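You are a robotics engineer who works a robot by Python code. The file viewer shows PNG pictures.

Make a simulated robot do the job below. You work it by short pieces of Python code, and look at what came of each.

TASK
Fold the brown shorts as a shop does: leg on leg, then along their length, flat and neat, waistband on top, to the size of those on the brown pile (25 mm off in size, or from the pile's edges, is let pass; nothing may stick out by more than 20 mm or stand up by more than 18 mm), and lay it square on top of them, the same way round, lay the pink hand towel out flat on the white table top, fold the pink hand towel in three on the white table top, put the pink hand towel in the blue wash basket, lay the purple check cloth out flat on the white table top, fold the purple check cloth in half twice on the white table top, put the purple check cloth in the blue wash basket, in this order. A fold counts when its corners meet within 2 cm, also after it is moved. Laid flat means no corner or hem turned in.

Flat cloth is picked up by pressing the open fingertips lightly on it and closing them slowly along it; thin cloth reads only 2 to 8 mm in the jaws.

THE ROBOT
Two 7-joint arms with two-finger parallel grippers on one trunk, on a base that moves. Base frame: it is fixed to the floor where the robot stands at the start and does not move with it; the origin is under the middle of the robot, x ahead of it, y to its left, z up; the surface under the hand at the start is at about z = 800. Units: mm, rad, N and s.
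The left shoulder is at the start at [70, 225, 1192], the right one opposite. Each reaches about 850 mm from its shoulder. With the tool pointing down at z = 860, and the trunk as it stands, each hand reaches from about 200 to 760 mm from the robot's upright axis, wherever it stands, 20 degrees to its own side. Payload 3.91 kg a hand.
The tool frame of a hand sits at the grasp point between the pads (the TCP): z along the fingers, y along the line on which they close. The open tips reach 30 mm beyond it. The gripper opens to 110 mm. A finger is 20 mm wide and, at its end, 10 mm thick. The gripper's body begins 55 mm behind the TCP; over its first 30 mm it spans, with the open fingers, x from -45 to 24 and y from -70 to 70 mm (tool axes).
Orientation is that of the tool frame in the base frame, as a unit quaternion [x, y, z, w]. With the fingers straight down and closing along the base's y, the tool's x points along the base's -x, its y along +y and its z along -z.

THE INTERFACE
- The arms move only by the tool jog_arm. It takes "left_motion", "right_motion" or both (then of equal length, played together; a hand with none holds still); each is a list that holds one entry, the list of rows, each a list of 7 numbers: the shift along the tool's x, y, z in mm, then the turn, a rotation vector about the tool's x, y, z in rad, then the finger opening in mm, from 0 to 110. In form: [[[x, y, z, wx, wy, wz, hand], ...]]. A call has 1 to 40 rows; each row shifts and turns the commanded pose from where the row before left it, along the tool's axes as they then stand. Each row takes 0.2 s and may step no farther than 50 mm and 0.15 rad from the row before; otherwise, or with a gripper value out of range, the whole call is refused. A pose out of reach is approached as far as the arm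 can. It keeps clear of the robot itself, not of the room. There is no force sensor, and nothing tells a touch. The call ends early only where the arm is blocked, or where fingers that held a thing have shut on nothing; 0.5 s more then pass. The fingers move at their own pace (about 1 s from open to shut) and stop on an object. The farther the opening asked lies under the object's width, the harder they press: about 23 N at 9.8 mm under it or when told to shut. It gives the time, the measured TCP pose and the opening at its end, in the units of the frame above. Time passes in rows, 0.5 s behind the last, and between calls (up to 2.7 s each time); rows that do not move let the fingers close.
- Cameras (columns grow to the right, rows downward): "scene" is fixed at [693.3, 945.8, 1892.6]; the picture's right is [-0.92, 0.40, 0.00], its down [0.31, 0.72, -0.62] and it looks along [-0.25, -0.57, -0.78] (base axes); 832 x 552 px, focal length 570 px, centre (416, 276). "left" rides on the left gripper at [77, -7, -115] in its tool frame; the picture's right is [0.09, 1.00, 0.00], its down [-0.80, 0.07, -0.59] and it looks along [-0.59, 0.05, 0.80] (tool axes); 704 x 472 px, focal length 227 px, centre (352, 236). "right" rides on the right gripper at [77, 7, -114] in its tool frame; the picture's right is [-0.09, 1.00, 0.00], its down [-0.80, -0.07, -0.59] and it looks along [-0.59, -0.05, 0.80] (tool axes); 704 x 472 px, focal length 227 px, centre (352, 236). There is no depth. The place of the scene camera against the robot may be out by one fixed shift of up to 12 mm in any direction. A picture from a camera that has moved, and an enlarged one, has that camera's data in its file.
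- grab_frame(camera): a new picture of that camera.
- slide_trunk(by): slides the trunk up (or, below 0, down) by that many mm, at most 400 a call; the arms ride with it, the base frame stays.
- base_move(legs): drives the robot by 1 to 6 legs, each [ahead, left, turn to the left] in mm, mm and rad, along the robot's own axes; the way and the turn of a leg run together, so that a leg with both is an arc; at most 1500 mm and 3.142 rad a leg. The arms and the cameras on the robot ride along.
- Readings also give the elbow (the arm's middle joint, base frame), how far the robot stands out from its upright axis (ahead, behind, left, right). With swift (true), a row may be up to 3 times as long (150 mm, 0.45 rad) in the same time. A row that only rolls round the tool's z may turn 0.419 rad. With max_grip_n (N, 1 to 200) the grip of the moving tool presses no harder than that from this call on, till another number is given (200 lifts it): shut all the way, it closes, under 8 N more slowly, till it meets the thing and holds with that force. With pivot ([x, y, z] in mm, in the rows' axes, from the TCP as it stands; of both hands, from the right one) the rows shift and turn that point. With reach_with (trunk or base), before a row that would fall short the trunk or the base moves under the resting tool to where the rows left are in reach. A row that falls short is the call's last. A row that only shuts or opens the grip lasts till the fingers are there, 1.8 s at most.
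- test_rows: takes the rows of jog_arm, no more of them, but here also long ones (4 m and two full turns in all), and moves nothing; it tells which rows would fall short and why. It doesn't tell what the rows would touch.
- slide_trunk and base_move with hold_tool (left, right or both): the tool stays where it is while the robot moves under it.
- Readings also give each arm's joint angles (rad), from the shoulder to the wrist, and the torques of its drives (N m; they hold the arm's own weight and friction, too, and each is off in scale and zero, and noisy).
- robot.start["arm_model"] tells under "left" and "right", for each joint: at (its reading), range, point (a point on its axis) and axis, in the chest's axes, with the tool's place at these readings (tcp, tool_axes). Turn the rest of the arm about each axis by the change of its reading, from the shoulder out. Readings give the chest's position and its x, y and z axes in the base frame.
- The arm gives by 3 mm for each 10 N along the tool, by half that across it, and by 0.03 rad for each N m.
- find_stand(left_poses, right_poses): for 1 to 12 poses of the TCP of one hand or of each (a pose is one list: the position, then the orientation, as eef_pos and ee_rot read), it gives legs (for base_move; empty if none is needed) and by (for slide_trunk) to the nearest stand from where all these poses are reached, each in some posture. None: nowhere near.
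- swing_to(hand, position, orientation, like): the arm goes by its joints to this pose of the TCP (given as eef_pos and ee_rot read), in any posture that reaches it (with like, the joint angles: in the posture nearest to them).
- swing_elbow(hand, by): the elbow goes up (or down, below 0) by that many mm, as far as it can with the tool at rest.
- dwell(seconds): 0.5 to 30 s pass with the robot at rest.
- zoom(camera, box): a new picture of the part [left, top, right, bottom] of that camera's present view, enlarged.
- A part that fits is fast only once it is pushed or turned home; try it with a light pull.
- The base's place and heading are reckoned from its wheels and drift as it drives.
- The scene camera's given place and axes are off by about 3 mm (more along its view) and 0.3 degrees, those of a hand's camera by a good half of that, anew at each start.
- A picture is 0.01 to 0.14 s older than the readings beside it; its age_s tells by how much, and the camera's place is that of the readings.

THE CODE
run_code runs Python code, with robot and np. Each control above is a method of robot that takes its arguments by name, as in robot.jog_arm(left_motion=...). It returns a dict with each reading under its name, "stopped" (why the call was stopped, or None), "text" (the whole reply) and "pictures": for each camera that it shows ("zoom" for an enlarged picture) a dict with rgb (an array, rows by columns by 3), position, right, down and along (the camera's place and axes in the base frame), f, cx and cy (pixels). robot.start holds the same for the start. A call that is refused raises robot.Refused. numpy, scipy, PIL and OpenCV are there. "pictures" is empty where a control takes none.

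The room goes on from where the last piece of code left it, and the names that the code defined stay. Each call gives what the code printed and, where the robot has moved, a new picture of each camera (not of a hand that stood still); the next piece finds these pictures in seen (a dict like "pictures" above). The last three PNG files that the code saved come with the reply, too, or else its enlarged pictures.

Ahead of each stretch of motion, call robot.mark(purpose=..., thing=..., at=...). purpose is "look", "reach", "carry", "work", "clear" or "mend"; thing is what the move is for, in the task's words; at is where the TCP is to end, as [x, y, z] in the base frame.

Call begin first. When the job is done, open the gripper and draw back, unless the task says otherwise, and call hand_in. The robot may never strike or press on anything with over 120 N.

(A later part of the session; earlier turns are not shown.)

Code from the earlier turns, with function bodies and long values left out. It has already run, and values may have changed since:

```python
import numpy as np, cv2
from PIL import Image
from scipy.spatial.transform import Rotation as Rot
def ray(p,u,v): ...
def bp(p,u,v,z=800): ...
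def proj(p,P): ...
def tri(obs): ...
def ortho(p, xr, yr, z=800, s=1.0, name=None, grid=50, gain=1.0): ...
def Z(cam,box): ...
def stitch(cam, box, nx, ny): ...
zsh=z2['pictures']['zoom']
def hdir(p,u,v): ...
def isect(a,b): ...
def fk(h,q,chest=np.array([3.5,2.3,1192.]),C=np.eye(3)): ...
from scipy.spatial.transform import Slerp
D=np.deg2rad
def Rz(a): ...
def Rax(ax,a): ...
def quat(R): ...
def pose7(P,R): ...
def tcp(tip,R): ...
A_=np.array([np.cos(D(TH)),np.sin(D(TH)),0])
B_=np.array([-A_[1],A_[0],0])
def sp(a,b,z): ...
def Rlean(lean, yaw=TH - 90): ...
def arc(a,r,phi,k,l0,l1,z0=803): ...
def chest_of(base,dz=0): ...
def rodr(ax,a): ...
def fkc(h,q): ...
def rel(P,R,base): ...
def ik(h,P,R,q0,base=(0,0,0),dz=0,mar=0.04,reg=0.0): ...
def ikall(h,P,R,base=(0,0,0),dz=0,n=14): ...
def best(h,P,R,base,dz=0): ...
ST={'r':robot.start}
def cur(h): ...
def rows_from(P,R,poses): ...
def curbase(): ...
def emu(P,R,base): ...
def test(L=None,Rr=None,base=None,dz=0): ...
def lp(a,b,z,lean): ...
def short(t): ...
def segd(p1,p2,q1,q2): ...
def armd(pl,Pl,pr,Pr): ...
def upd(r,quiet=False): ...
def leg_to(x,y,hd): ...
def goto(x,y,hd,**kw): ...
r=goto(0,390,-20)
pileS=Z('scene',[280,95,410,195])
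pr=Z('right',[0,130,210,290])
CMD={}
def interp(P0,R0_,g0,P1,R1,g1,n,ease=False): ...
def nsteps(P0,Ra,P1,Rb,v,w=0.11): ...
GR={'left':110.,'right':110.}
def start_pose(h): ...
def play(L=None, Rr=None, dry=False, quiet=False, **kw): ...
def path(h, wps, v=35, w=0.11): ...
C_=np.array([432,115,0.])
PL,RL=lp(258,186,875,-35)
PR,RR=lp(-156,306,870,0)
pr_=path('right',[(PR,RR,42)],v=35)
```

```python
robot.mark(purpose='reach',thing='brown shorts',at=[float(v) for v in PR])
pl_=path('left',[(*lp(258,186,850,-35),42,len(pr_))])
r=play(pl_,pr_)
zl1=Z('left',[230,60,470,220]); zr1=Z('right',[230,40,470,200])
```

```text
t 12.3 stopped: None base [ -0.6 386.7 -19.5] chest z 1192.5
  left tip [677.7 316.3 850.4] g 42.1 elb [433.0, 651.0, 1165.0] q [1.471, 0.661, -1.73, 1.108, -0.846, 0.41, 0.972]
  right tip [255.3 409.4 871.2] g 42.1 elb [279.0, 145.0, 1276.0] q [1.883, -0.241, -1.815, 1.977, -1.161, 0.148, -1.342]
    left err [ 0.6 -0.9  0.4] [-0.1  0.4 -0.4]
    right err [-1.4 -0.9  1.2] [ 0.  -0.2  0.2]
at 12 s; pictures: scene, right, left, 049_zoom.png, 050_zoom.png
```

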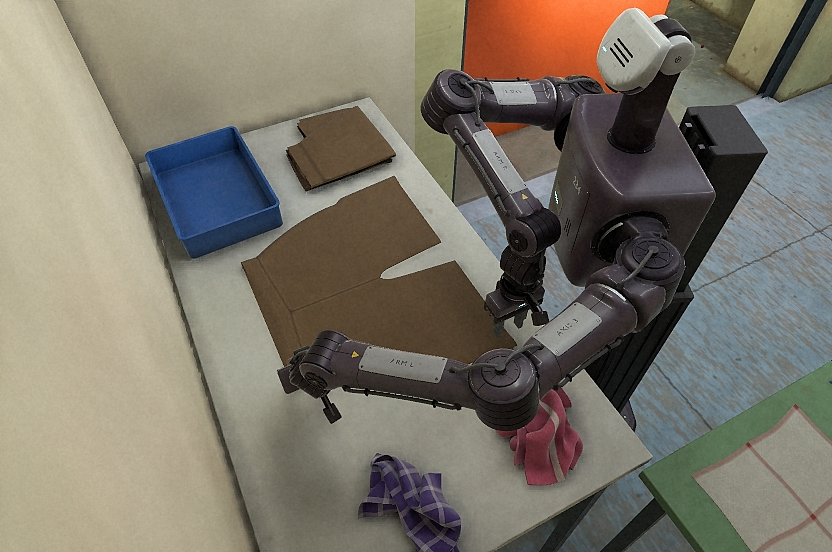

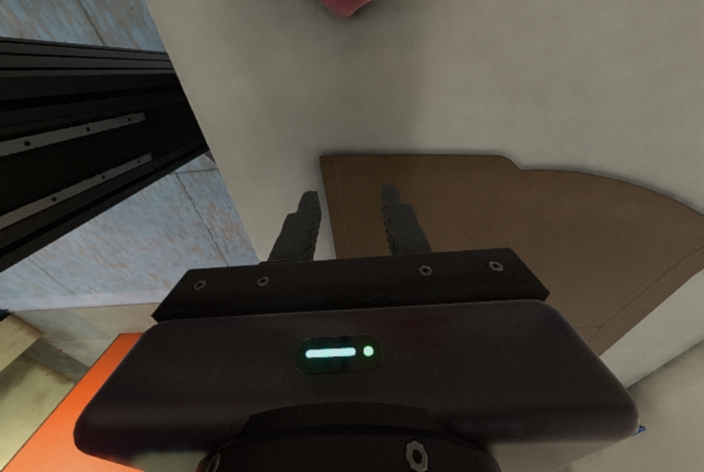

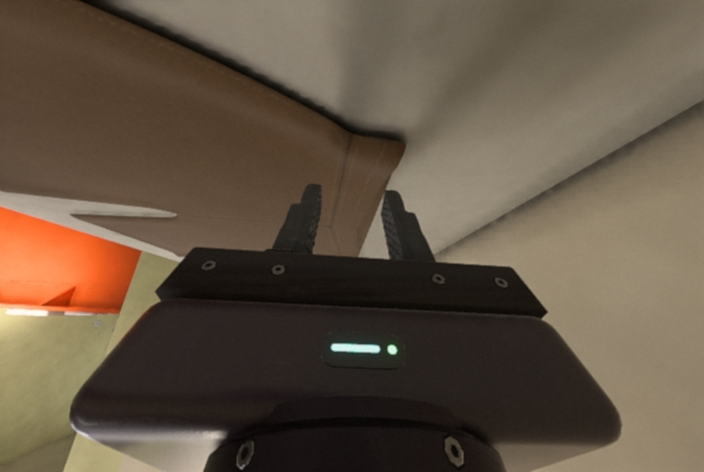

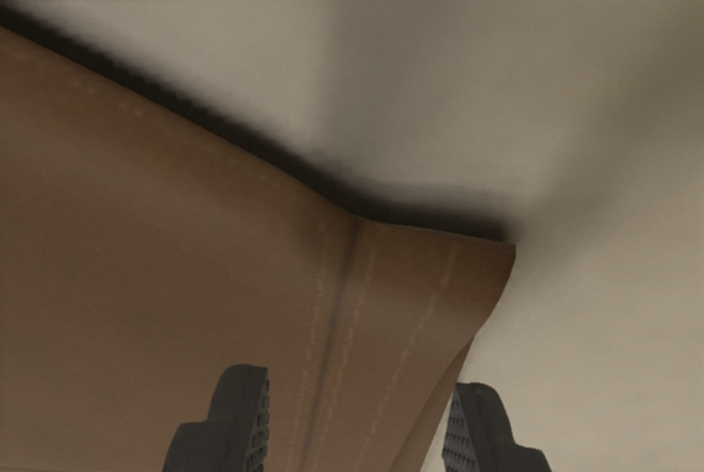

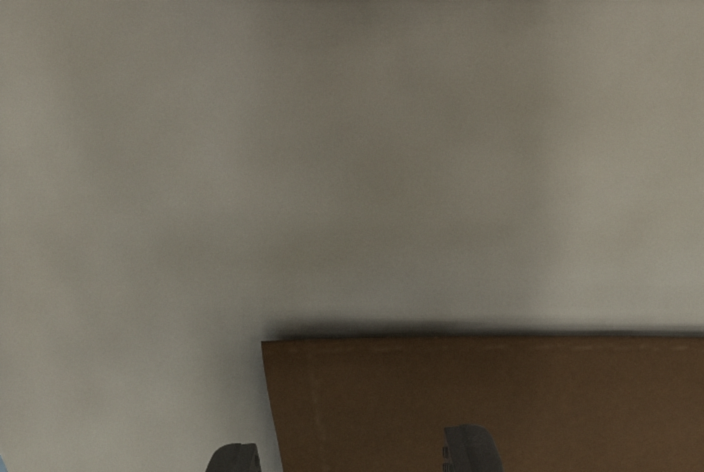

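```python
OFF=np.array([4.,2.,0])   # scene -> present odometry frame
def shifted(p,off): 
    q=dict(p);q['position']=np.array(p['position'])+off;return q
zs_=shifted(zsh,OFF)
print('waist corner',tri([(zl1,515,245),(zs_,219,527)]))
print('band corner',tri([(zl1,358,216),(zs_,261,514)]))
for z in (802,806,810,814): print(z,bp(zl1,515,245,z),bp(zl1,358,216,z),'| hem',bp(zr1,262,341,z),bp(zr1,500,335,z))
print('hem',tri([(zr1,262,341),(zs_,731,427)]))
def ab(P): d=np.asarray(P)-C_; return np.array([d@A_,d@B_,P[2]])
print(ab(bp(zl1,515,245,808)),ab(bp(zl1,358,216,808)),ab(bp(zr1,262,341,804)),ab(bp(zr1,420,336,804)))
for h,p in (('left',zl1),('right',zr1)):
    P,R=cur(h)
    print(h,[proj(p,P+R@np.array([sx*10,sy*21,30])).round() for sx in (1,-1) for sy in (-1,1)])
```

```text
waist corner (array([709.98, 329.43, 805.55]), [np.float64(2.3), np.float64(2.3)])
band corner (array([670.4 , 327.71, 800.42]), [np.float64(1.5), np.float64(1.5)])
802 [712.86 327.72 802.  ] [671.73 329.95 802.  ] | hem [226.44 421.98 802.  ] [301.71 422.2  802.  ]
806 [711.21 332.07 806.  ] [671.4  334.23 806.  ] | hem [227.02 423.19 806.  ] [300.88 423.4  806.  ]
810 [709.55 336.43 810.  ] [671.08 338.51 810.  ] | hem [227.6  424.39 810.  ] [300.05 424.6  810.  ]
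814 [707.9  340.79 814.  ] [670.76 342.8  814.  ] | hem [228.18 425.6  814.  ] [299.23 425.8  814.  ]
hem (array([228.55, 425.85, 815.63]), [np.float64(0.3), np.float64(0.3)])
[291.95 200.83 808.  ] [253.03 205.47 808.  ] [-184.99  320.19  804.  ] [-135.51  317.45  804.  ]
left [array([279., 374.]), array([456., 389.]), array([277., 448.]), array([442., 460.])]
right [array([261., 448.]), array([439., 433.]), array([275., 520.]), array([441., 507.])]
at 12 s; pictures: none, as the robot has not moved
```

```python
gl=lp(261,181,805,-35);gr=lp(-154,309,801,0)
robot.mark(purpose='reach',thing='brown shorts',at=[float(v) for v in gl[0]])
t0={h:np.array(ST['r'][h+'_joint torques']) for h in ('left','right')}
L=path('left',[(*lp(261,181,817,-35),42,3),(*gl,42,3)])
Rr=path('right',[(*lp(-154,309,813,0),42,3),(*gr,42,3)])
print(play(L,Rr,dry=True))
r=play(L,Rr)
def force(h,tq):
    s=ST['r'];q=s[h+'_joint angles'];p,T,pts,axs=fkc(h,q);C=np.array(s['chest axes']).T
    J=np.cross(axs,p+30*T[:,2]-pts)/1000
    return C@np.linalg.lstsq(J,-(np.array(s[h+'_joint torques'])-tq),rcond=None)[0]
for h in t0: print(h,t0[h],ST['r'][h+'_joint torques'],force(h,t0[h]))
zl1=Z('left',[260,110,440,230]); zr1=Z('right',[260,110,440,230])
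```

```text
every row is in reach
t 14.0 stopped: None base [ -0.6 386.7 -19.5] chest z 1192.7
  left tip [680.5 311.9 808.1] g 42.1 elb [433.0, 637.0, 1143.0] q [1.388, 0.609, -1.735, 1.025, -0.773, 0.394, 0.939]
  right tip [258.  414.2 802.4] g 42.1 elb [287.0, 167.0, 1237.0] q [1.758, -0.328, -1.991, 1.862, -1.065, 0.035, -1.386]
    left err [-0.5 -0.5  3. ] [-0.1 -0.4 -0. ]
    right err [-0.4  0.9  1.4] [-0.2 -0.  -0.2]
left [18.5   0.19  7.97  0.53  1.01  0.34 -0.05] [15.47, 0.65, 5.91, 0.98, 0.54, 0.03, 0.02] [ 1.08 -0.8   4.18]
right [15.36  5.12 10.2  -1.14 -0.08 -0.13  0.03] [13.13, 1.39, 8.19, -0.58, 0.18, -0.03, -0.04] [ 1.93 -3.   12.48]
at 14 s; pictures: scene, right, left, 054_zoom.png, 055_zoom.png
```

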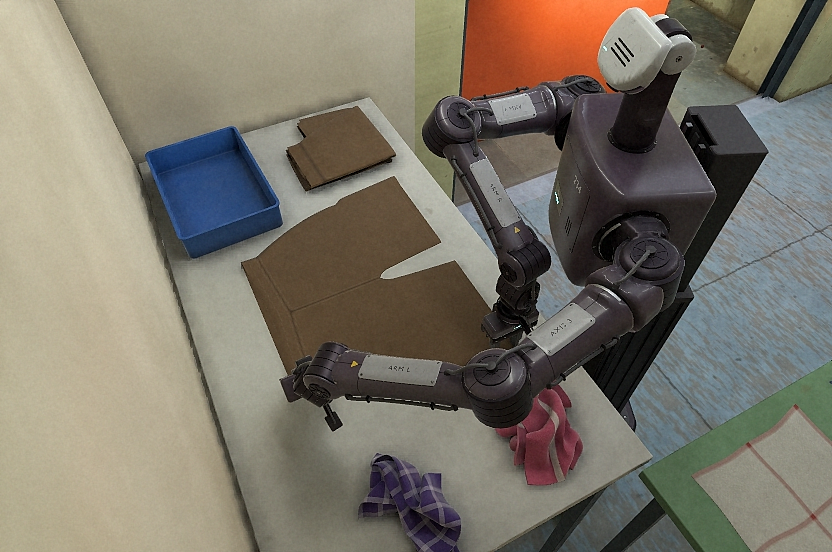

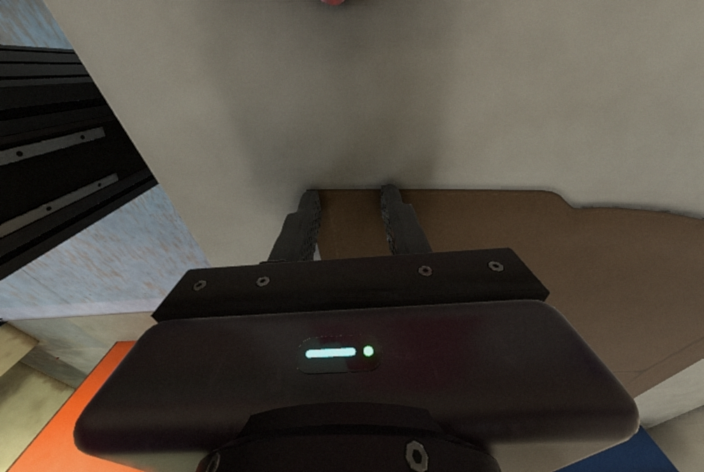

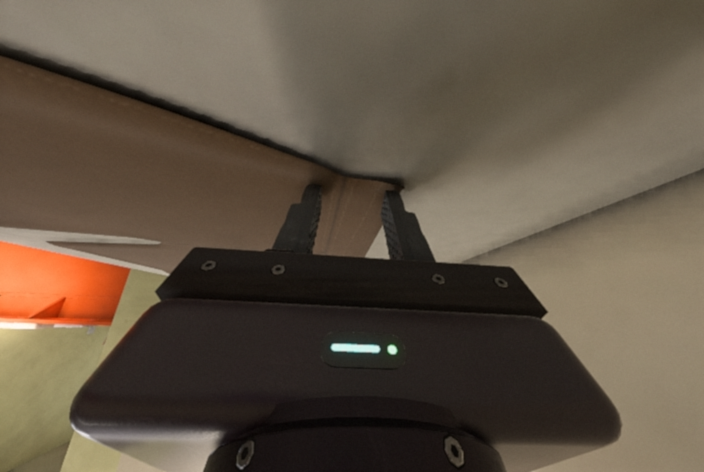

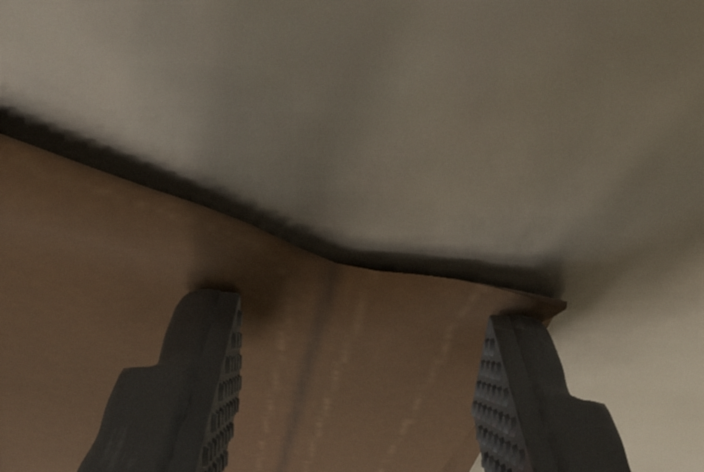

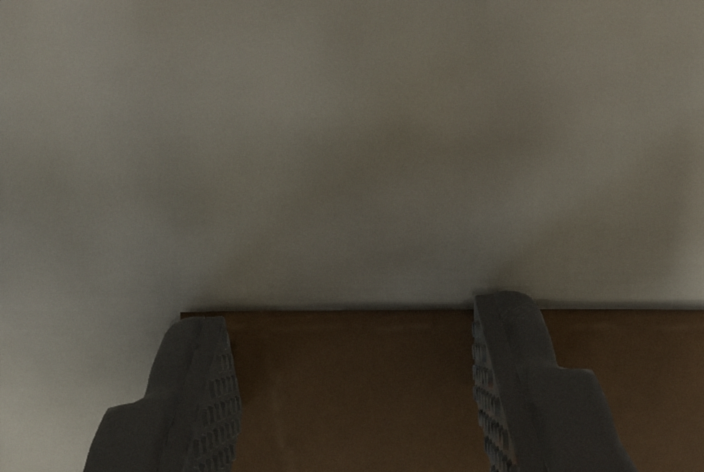

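```python
robot.mark(purpose='work',thing='brown shorts',at=[float(v) for v in lp(242,181,805,-35)[0]])
def pinch_rows(h,shift,press,g0,n=8,gend=0,tail=2):
    P,R=cur(h);out=[(P+np.array([0,0,-press]),R,g0)]
    gs=np.linspace(g0,4,n+1)[1:]
    for i,g in enumerate(gs):
        out.append((P+np.array([0,0,-press])+np.asarray(shift)*i/n,R,float(g) if i<n-1 else gend))
    for i in range(tail): out.append((P+np.array([0,0,-press])+np.asarray(shift),R,gend))
    return out
L=pinch_rows('left',-18*A_,1.0,42);Rr=pinch_rows('right',18*A_,2.0,42)
r=play(L,Rr)
zl1=Z('left',[260,110,440,230]); zr1=Z('right',[260,110,440,230])
```

```text
t 16.9 stopped: None base [ -0.6 386.7 -19.5] chest z 1191.3
  left tip [664.5 310.3 808.3] g 2.9 elb [430.0, 651.0, 1141.0] q [1.377, 0.656, -1.712, 1.124, -0.771, 0.342, 0.965]
  right tip [274.5 416.  802.1] g 4.3 elb [288.0, 163.0, 1230.0] q [1.738, -0.314, -1.984, 1.806, -1.082, 0.056, -1.452]
    left err [ 2.  -0.4  1.2] [-0.1 -0.1  0.1]
    right err [-1.3  0.5  1.7] [0.1 0.4 0.2]
at 17 s; pictures: scene, right, left, 058_zoom.png, 059_zoom.png
```

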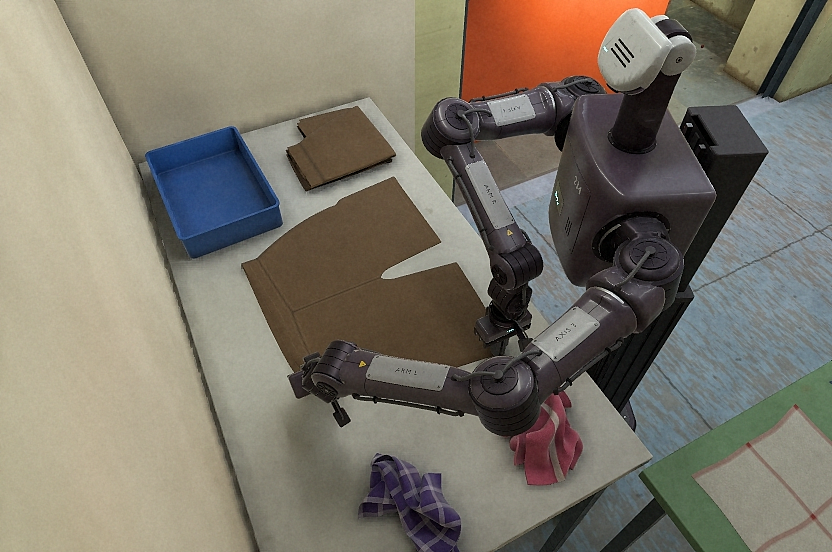

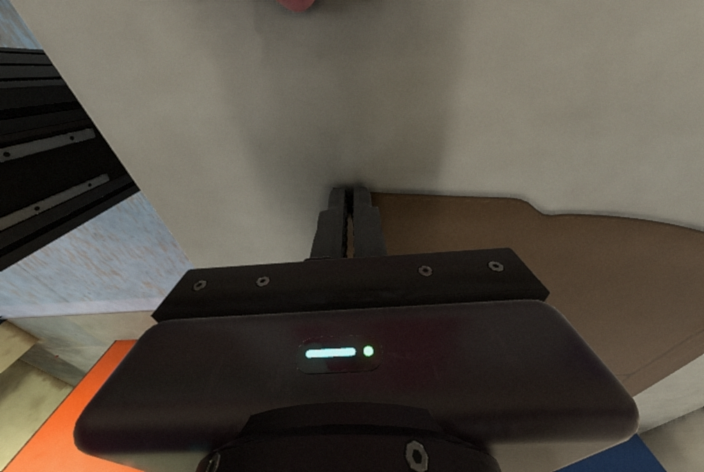

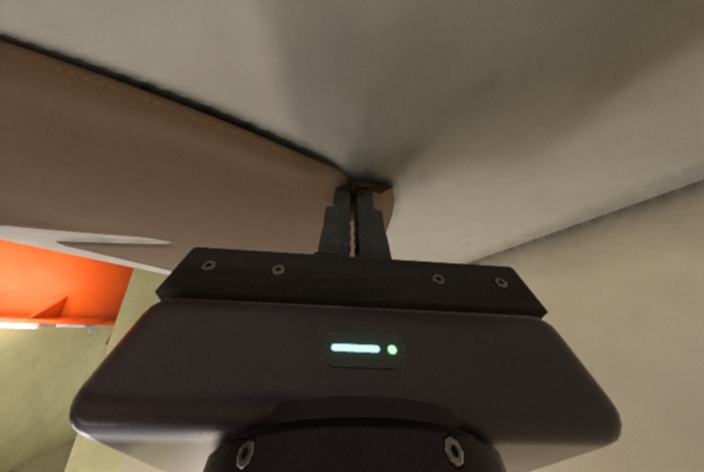

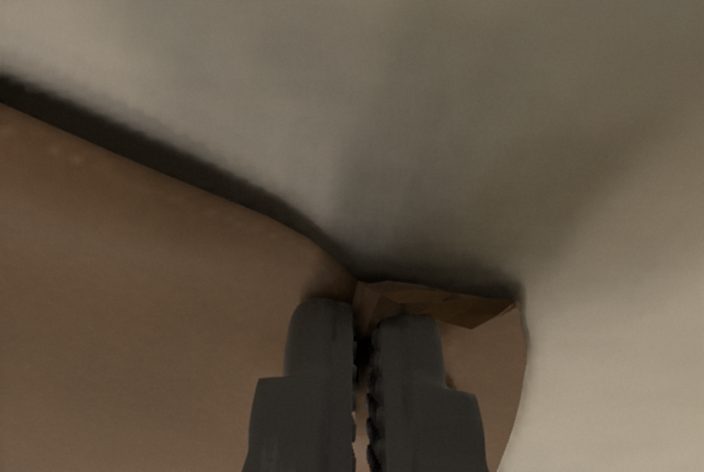

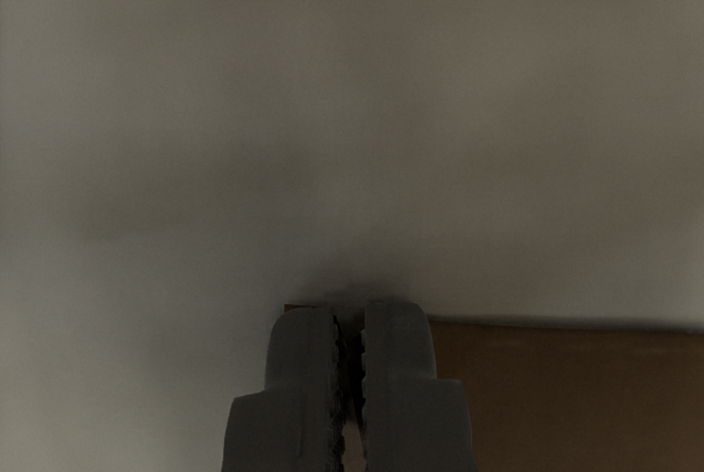

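```python
def tipof(h):
    P,R=cur(h);return P+30*R[:,2]
print(ab(tipof('left')),ab(tipof('right')))
L=path('left',[(*lp(243,176,835,-35),0,3),(*lp(243,155,875,-34),0,3)])
Rr=path('right',[(*lp(-137,304,845,2),0,3),(*lp(-137,270,905,5),0,3)])
robot.mark(purpose='work',thing='brown shorts',at=[float(v) for v in L[-1][0]])
r=play(L,Rr)
zz=Z('scene',[220,160,560,420])
```

```text
[244.64 179.85 808.28] [-137.76  310.49  802.1 ]
t 18.6 stopped: None base [ -0.6 386.7 -19.5] chest z 1193.4
  left tip [663.2 285.6 870.7] g 2.9 elb [436.0, 642.0, 1173.0] q [1.499, 0.63, -1.698, 1.173, -0.887, 0.335, 1.049]
  right tip [278.4 374.3 902.1] g 4.3 elb [265.0, 75.0, 1287.0] q [1.901, -0.002, -1.784, 2.072, -1.136, 0.173, -1.463]
    left err [-1.2  0.2 -4.3] [0.2 0.2 0. ]
    right err [ 0.5 -1.4 -2.9] [ 0.2 -0.1 -0.1]
at 19 s; pictures: scene, right, left, 062_zoom.png
```

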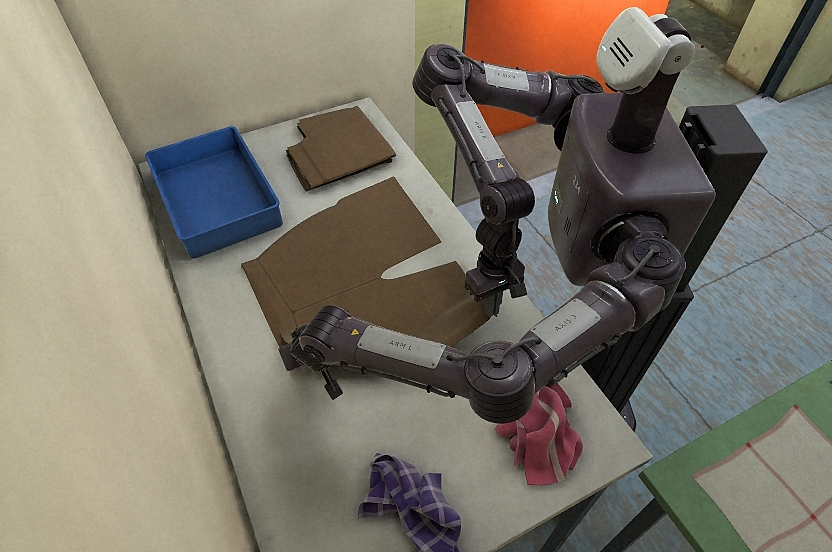

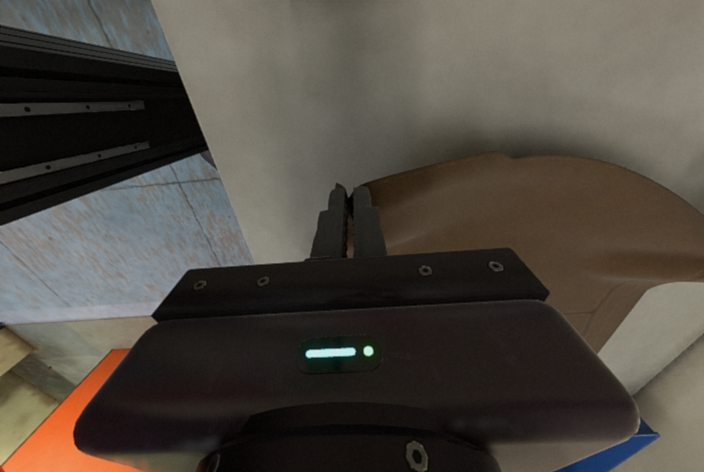

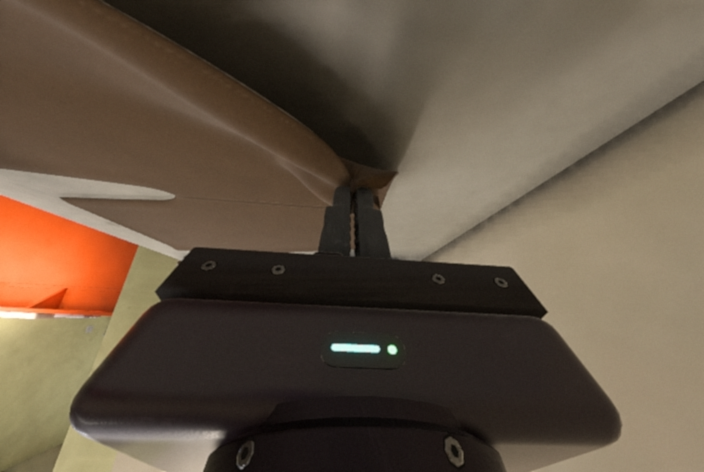

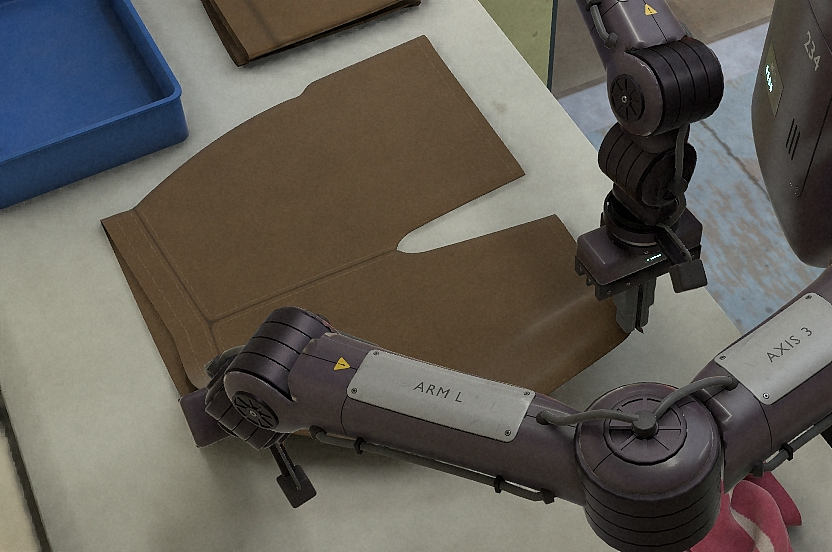

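```python
CMD.clear()
E=(40,-10,-25)
L=path('left',[(*lp(243,125,915,-33),0,3),(*lp(243,85,942,-32),0,3),(*lp(243,45,955,-30),0,4)])
Rr=path('right',[(*lp(-137,215,980,10),0,3),(*lp(-137,115,1030,17),0,3),(*lp(-137,-30,1035,27),0,4)])
print(play(L,Rr,dry=True))
print(short(test([L[-1],L[-1]+(E,),lp(243,-100,920,-5)+(0,E),lp(243,-170,815,20)+(0,E)],[Rr[-1],Rr[-1]+(E,),lp(-137,-200,950,45)+(0,E),lp(-137,-298,815,55)+(0,E)])))
```

```text
every row is in reach
every row is in reach
at 19 s; pictures: scene
```

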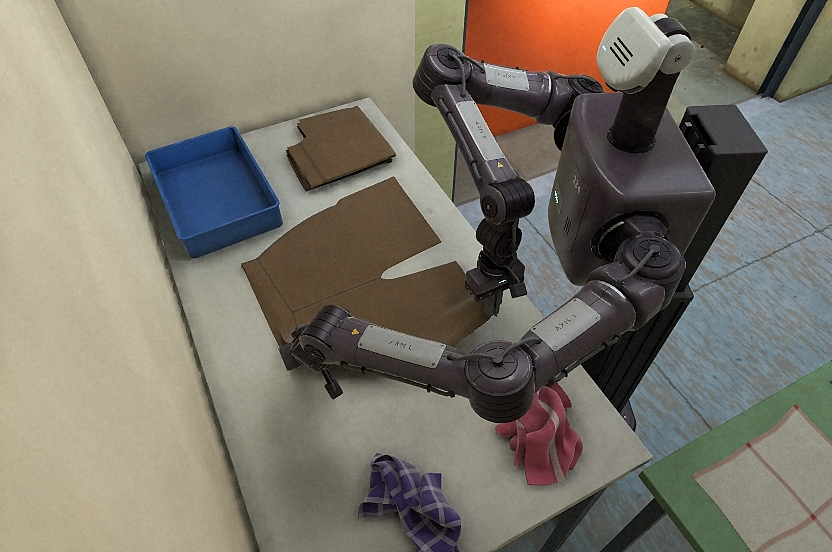

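```python
robot.mark(purpose='work',thing='brown shorts',at=[float(v) for v in L[-1][0]])
r=play(L,Rr)
zz=Z('scene',[220,140,560,400])
```

```text
t 22.3 stopped: None base [ -0.6 386.7 -19.5] chest z 1191.5
  left tip [671.5 175.3 953.9] g 2.9 elb [437.0, 517.0, 1218.0] q [1.67, 0.213, -1.728, 0.771, -1.073, 0.436, 1.105]
  right tip [ 296.4   76.2 1034.8] g 4.3 elb [10.0, -132.0, 1284.0] q [2.311, 1.117, -2.059, 2.047, -1.326, 0.77, -2.55]
    left err [-0.  -0.4 -1.1] [ 0.2  0.1 -0. ]
    right err [-0.9 -0.2 -0.3] [ 0.3  0.  -0.3]
at 23 s; pictures: scene, right, left, 068_zoom.png
```

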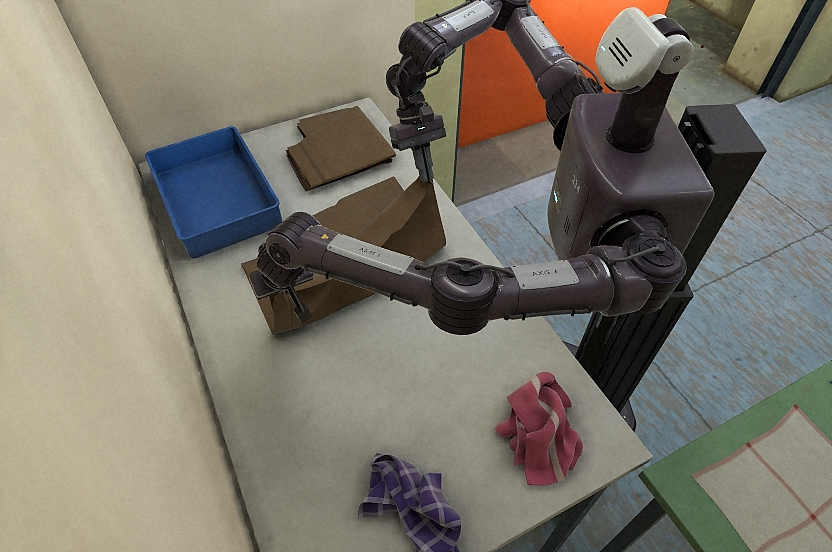

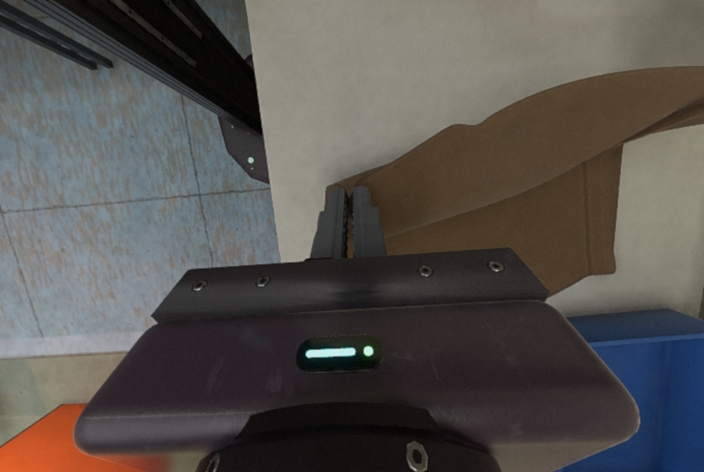

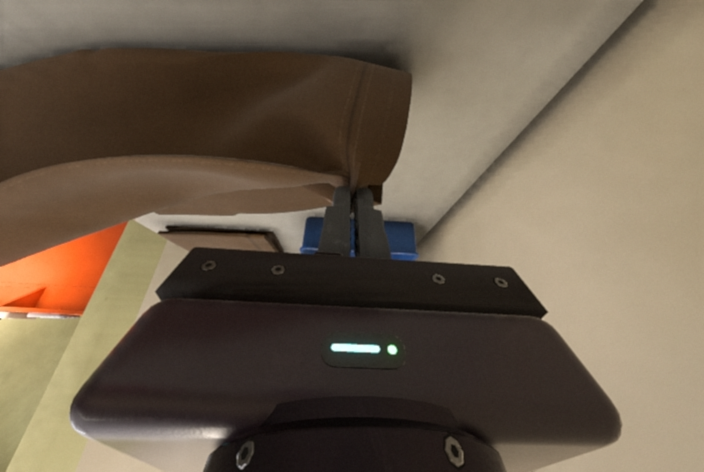

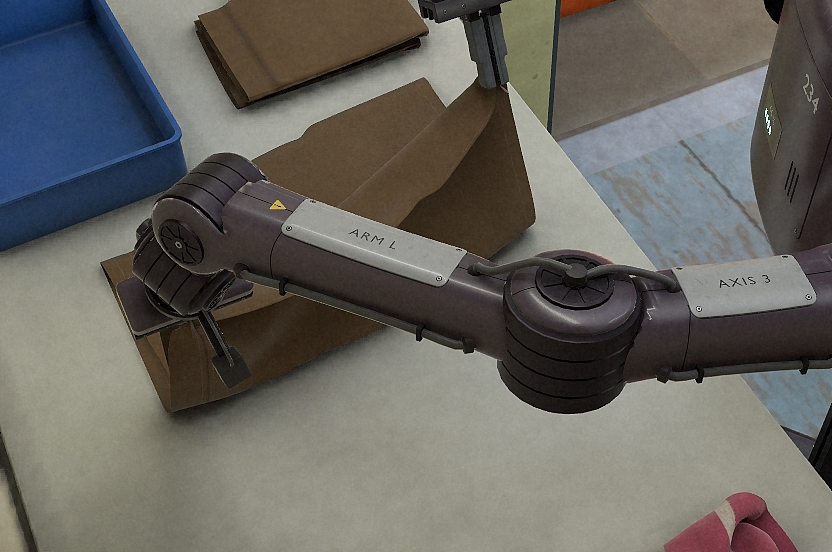

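```python
robot.mark(purpose='work',thing='brown shorts',at=[float(v) for v in cur('left')[0]])
r=goto(40,-5,-25,hold_tool='both')
zz=Z('scene',[220,140,560,400])
```

```text
t 30.9 stopped: None base [ 46.3   4.  -25.4] chest z 1191.4
  left tip [679.7 184.1 953.7] g 2.9 elb [388.0, 418.0, 1200.0] q [1.747, 1.431, -1.682, 1.48, -1.339, 0.454, 0.627]
  right tip [ 306.    85.9 1035. ] g 4.3 elb [250.0, -333.0, 1346.0] q [2.112, 0.044, -1.573, 2.075, -0.791, 0.408, -1.325]
at 31 s; pictures: scene, right, left, 071_zoom.png
```

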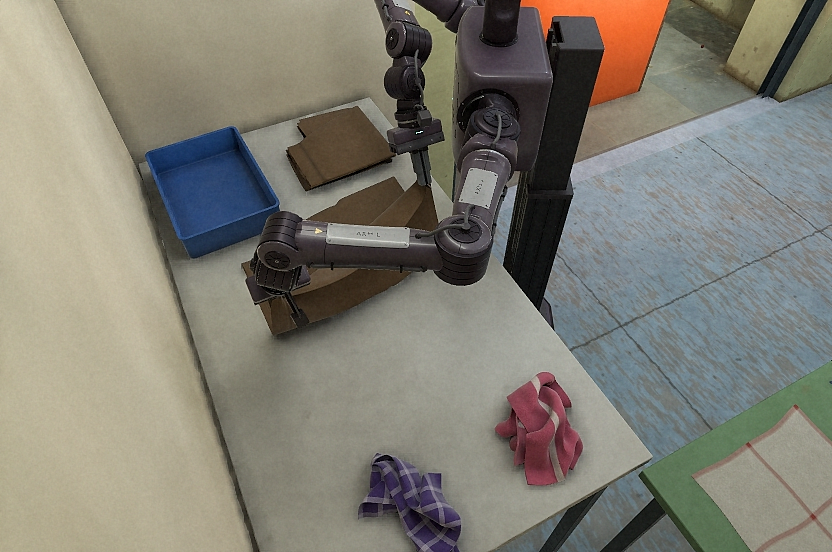

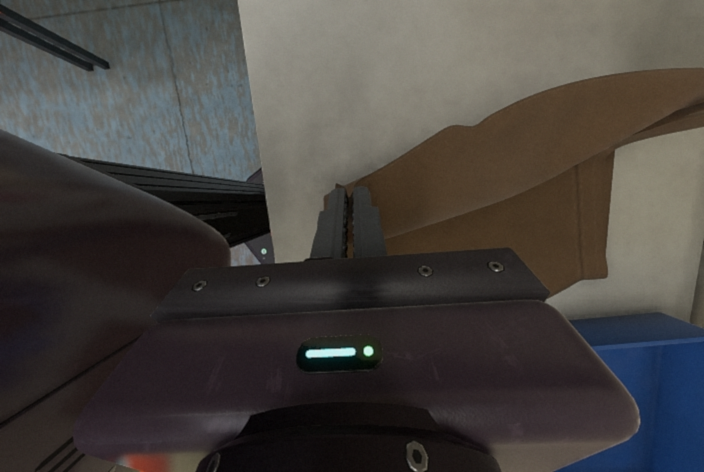

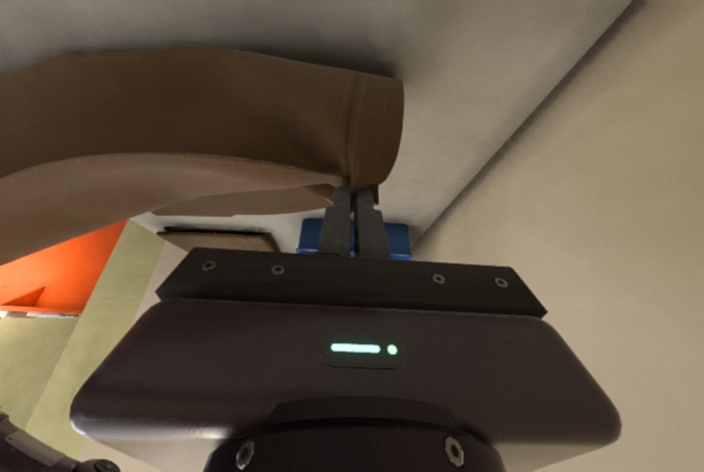

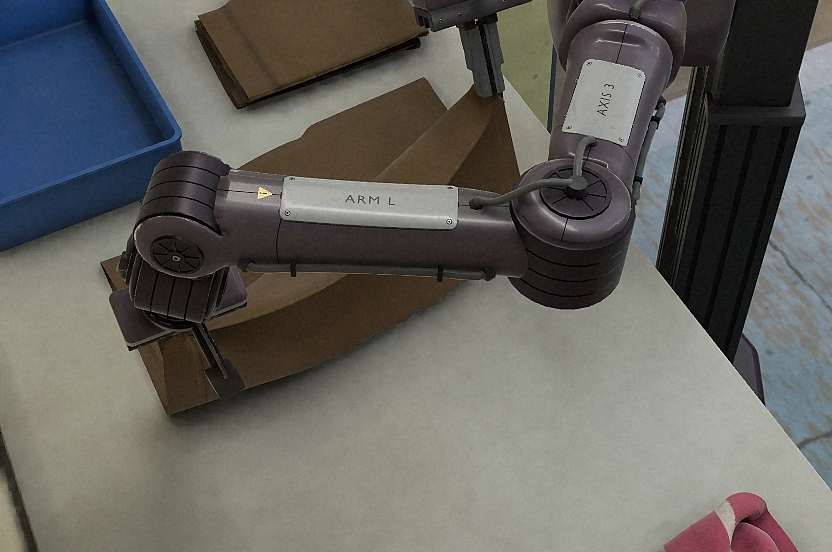

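```python
print('scene waistR',bp(zz,100,262,805),'hemRo',bp(zz,426,78,803))
print('orig  waistR',bp(zsh,97,235,805),'hemRo',bp(zsh,448,37,803))
zq=Z('right',[500,130,704,330])
print('right waistR',bp(seen['right'],608,277,805), 'band',bp(seen['right'],582,279,803))
print('scene band',bp(zsh,134,223,803))
```

```text
scene waistR [730.68 -62.81 805.  ] hemRo [ 258.63 -210.59  803.  ]
orig  waistR [729.44 -66.69 805.  ] hemRo [ 259.65 -214.11  803.  ]
right waistR [742.22 -55.31 805.  ] band [701.1  -59.46 803.  ]
scene band [688.56 -69.51 803.  ]
at 31 s; pictures: 073_zoom.png
```

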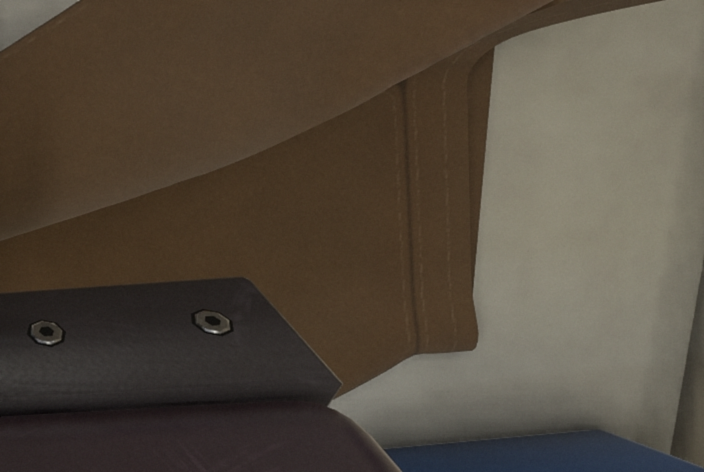

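```python
def mark_tips(p,name,hands=('left','right'),extra=()):
    im=np.clip(p['rgb']*1.6,0,255).astype(np.uint8).copy()
    for h in hands:
        P,R=cur(h);g=ST['r'][h+'_gripper_width']/2
        for sy in (-1,1):
            for sx in (-1,1):
                for t in (0,10):
                    u=proj(p,P+R@np.array([sx*10,sy*(g+t),30]));cv2.circle(im,(int(u[0]),int(u[1])),2,(0,255,0),-1)
    for X in extra:
        u=proj(p,X);cv2.circle(im,(int(u[0]),int(u[1])),3,(255,0,0),-1)
    Image.fromarray(im).save(name)
zt=Z('scene',[375,135,475,205]);mark_tips(zt,'a.png')
print(tri([(zq,476,349),(zz,100,262)]),tri([(zq,415,354),(shifted(zsh,np.array([0,4,0])),134,223)]))
```

```text
(array([730.3 , -53.25, 815.16]), [np.float64(0.1), np.float64(0.1)]) (array([688.92, -56.43, 813.86]), [np.float64(0.8), np.float64(0.8)])
at 31 s; pictures: a.png
```

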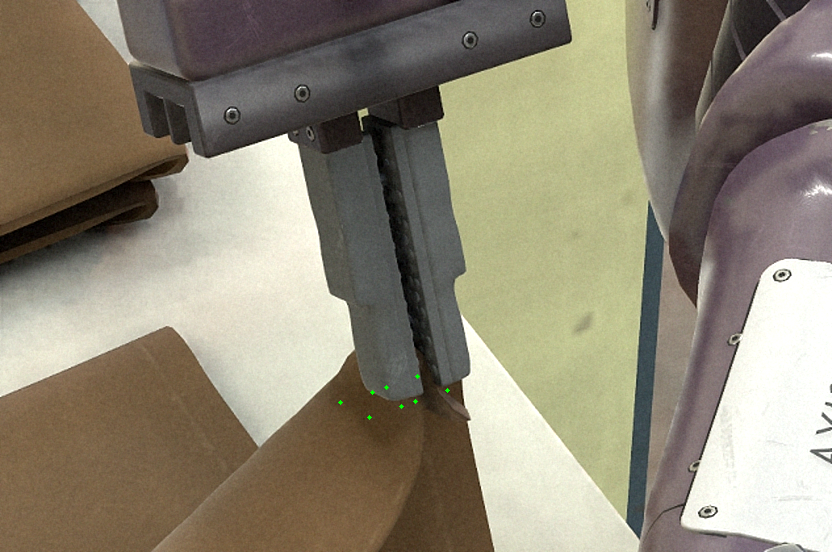

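```python
C_=np.array([435,118,0.]);CMD.clear()
print(ab(tipof('left')),ab(tipof('right')))
L=path('left',[(*lp(245,-20,950,-18),0,3),(*lp(244,-90,925,-4),0,3),(*lp(244,-143,878,10),0,3),(*lp(244,-166,835,20),0,3)])
Rr=path('right',[(*lp(-134,-115,1022,35),0,3),(*lp(-136,-208,962,43),0,3),(*lp(-137,-272,888,50),0,3),(*lp(-137,-296,837,55),0,3)])
t=play(L,Rr,dry=True);print(t)
if t.startswith('every'):
    robot.mark(purpose='work',thing='brown shorts',at=[float(v) for v in L[-1][0]])
    r=play(L,Rr)
    zz=Z('scene',[220,140,480,330])
```

```text
[248.47  50.17 953.68] [-130.84  -23.71 1034.97]
every row is in reach
t 34.9 stopped: None base [ 46.2   4.1 -25.4] chest z 1191.6
  left tip [689.7 -34.4 835.2] g 2.9 elb [479.0, 50.0, 1201.0] q [1.649, 0.049, -2.384, 0.682, -1.429, 0.517, 1.072]
  right tip [ 317.7 -188.3  837.1] g 4.3 elb [96.0, -518.0, 1184.0] q [1.59, 0.908, -2.175, 1.922, -0.538, 0.672, -2.566]
    left err [ 0.4 -2.6  0.2] [ 0.  -0.1 -0.3]
    right err [ 0.4 -2.1  0.1] [0.1 0.2 0.1]
at 35 s; pictures: scene, right, left, 077_zoom.png
```

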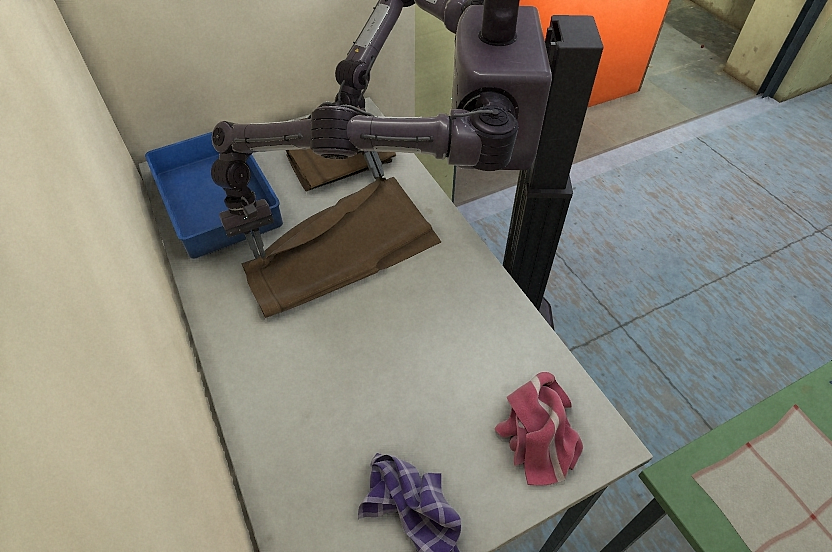

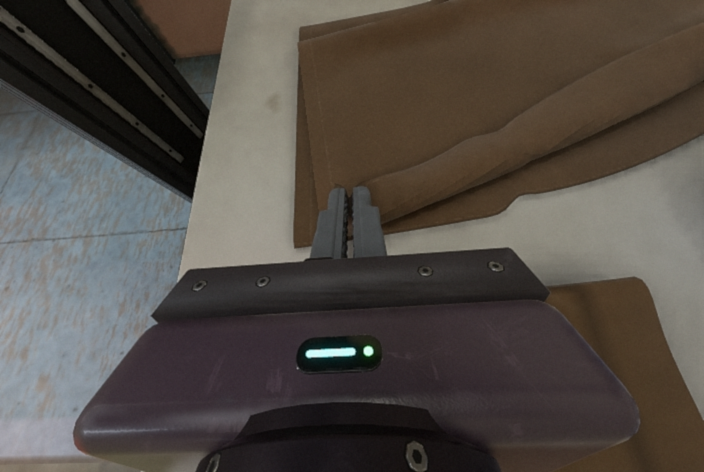

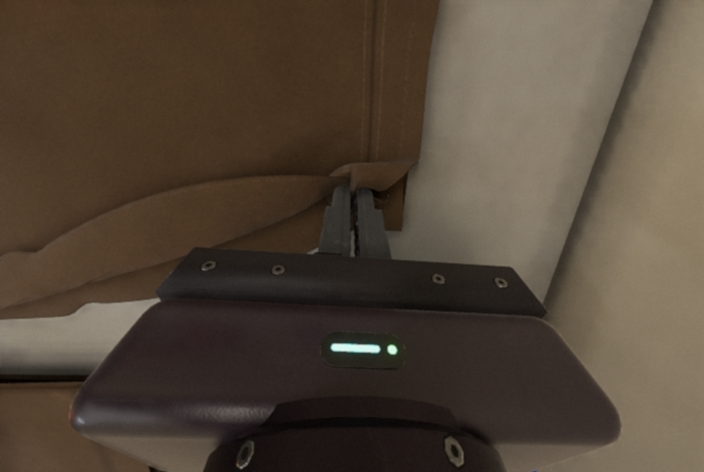

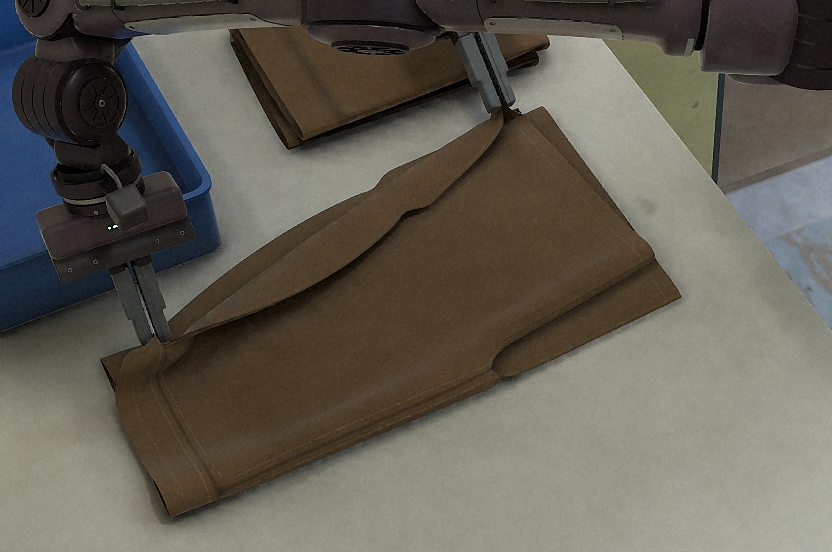

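```python
OFF=np.array([7.,1.5,0])
ortho(shifted(zz,OFF),(200,780),(-260,200),z=805,s=1.8,name='o1.png',gain=1.7)
za=Z('scene',[365,205,455,280]);Image.fromarray(np.clip(za['rgb']*1.9,0,255).astype(np.uint8)).save('a.png')
zb=Z('right',[260,0,480,140]);Image.fromarray(np.clip(zb['rgb']*1.9,0,255).astype(np.uint8)).save('b.png')
```

```text
at 35 s; pictures: o1.png, a.png, b.png
```

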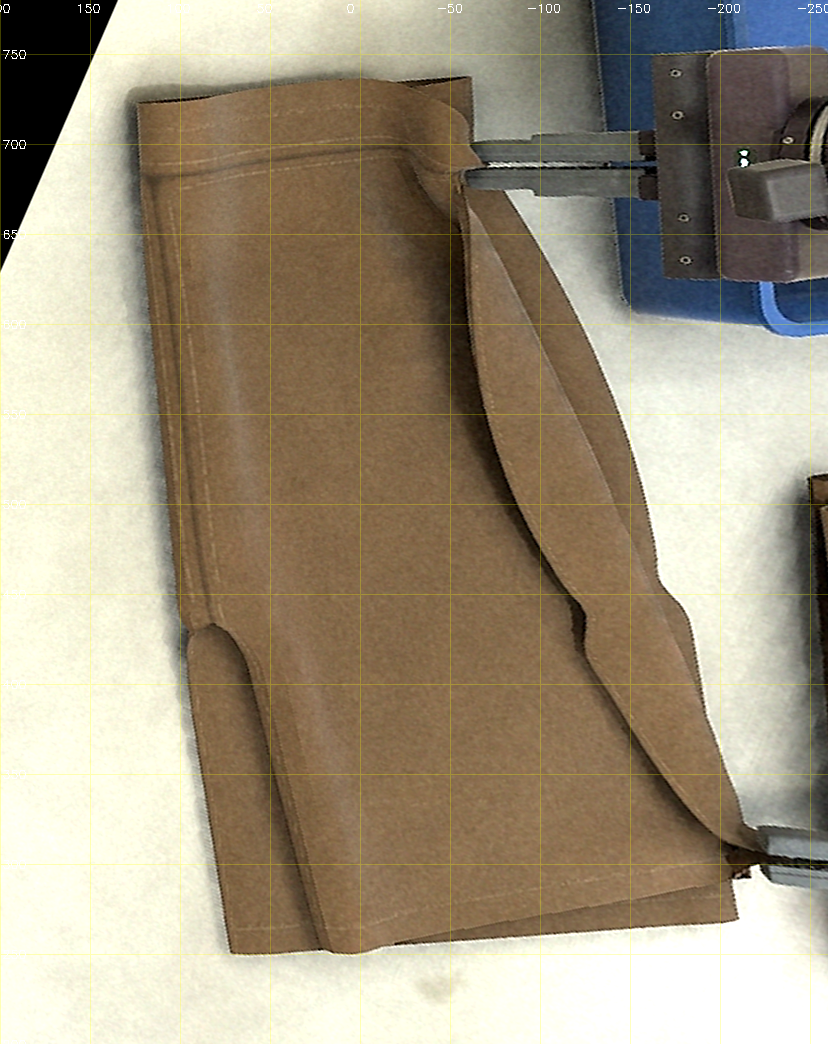

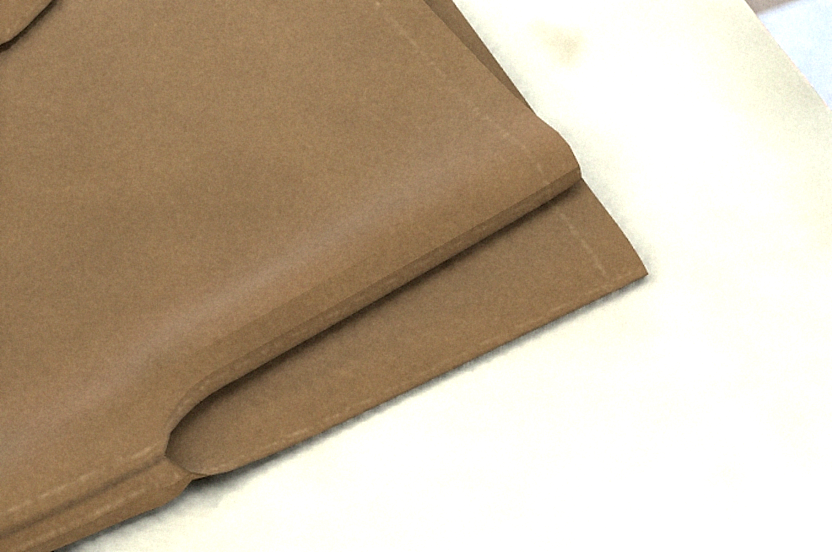

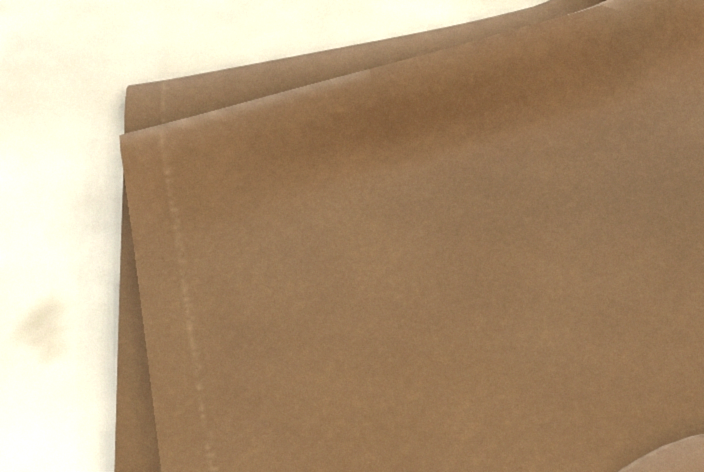

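```python
for b,z,ln in [(-10,1100,40),(-25,1100,45),(-25,1100,55),(-40,1100,55),(-25,1100,30)]:
    L=path('left',[(*lp(244,-110,905,15),0,3),(*lp(244,-15,965,0),0,5)])
    Rr=path('right',[(*lp(-137,-205,965,55),0,4),(*lp(-136,b,z,ln),0,6)])
    L=path('left',[(*lp(244,-110,905,15),0,4),(*lp(244,-15,965,0),0,6)])
    print(b,z,ln,play(L,Rr,dry=True))
```

```text
-10 1100 40 every row is in reach
-25 1100 45 every row is in reach
-25 1100 55 every row is in reach
-40 1100 55 every row is in reach
-25 1100 30 every row is in reach
at 35 s; pictures: scene
```

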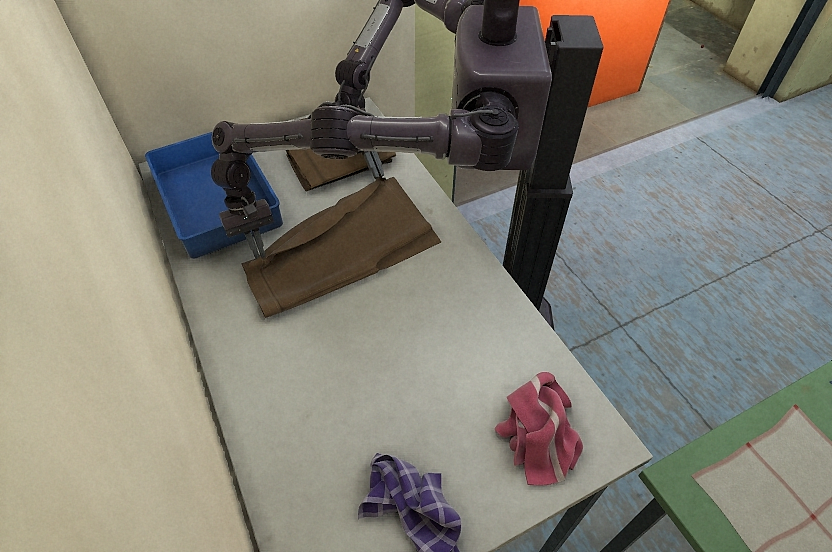

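```python
Rr=path('right',[(*lp(-137,-205,965,52),0,4),(*lp(-137,-100,1060,48),0,4),(*lp(-136,-8,1103,42),0,4)])
L=path('left',[(*lp(244,-112,905,15),0,4),(*lp(244,-55,950,10),0,4),(*lp(244,-8,968,5),0,4)])
t=play(L,Rr,dry=True);print(t)
if t.startswith('every'):
    robot.mark(purpose='mend',thing='brown shorts',at=[float(v) for v in Rr[-1][0]])
    r=play(L,Rr)
    zz=Z('scene',[220,110,500,340])
```

```text
every row is in reach
t 38.8 stopped: None base [ 46.2   4.1 -25.4] chest z 1191.2
  left tip [678.7 127.9 968.3] g 2.9 elb [461.0, 292.0, 1305.1] q [2.199, 0.833, -2.321, 1.473, -1.436, 0.384, 1.007]
  right tip [ 297.6  102.9 1101.6] g 4.3 elb [232.0, -380.0, 1334.0] q [2.065, 0.211, -1.496, 2.145, -0.623, 0.415, -1.286]
    left err [-0.2  2.1  0.3] [0.  0.2 0. ]
    right err [-2.4  1.6 -1.4] [ 0.1 -0.3 -0.1]
at 39 s; pictures: scene, right, left, 089_zoom.png
```

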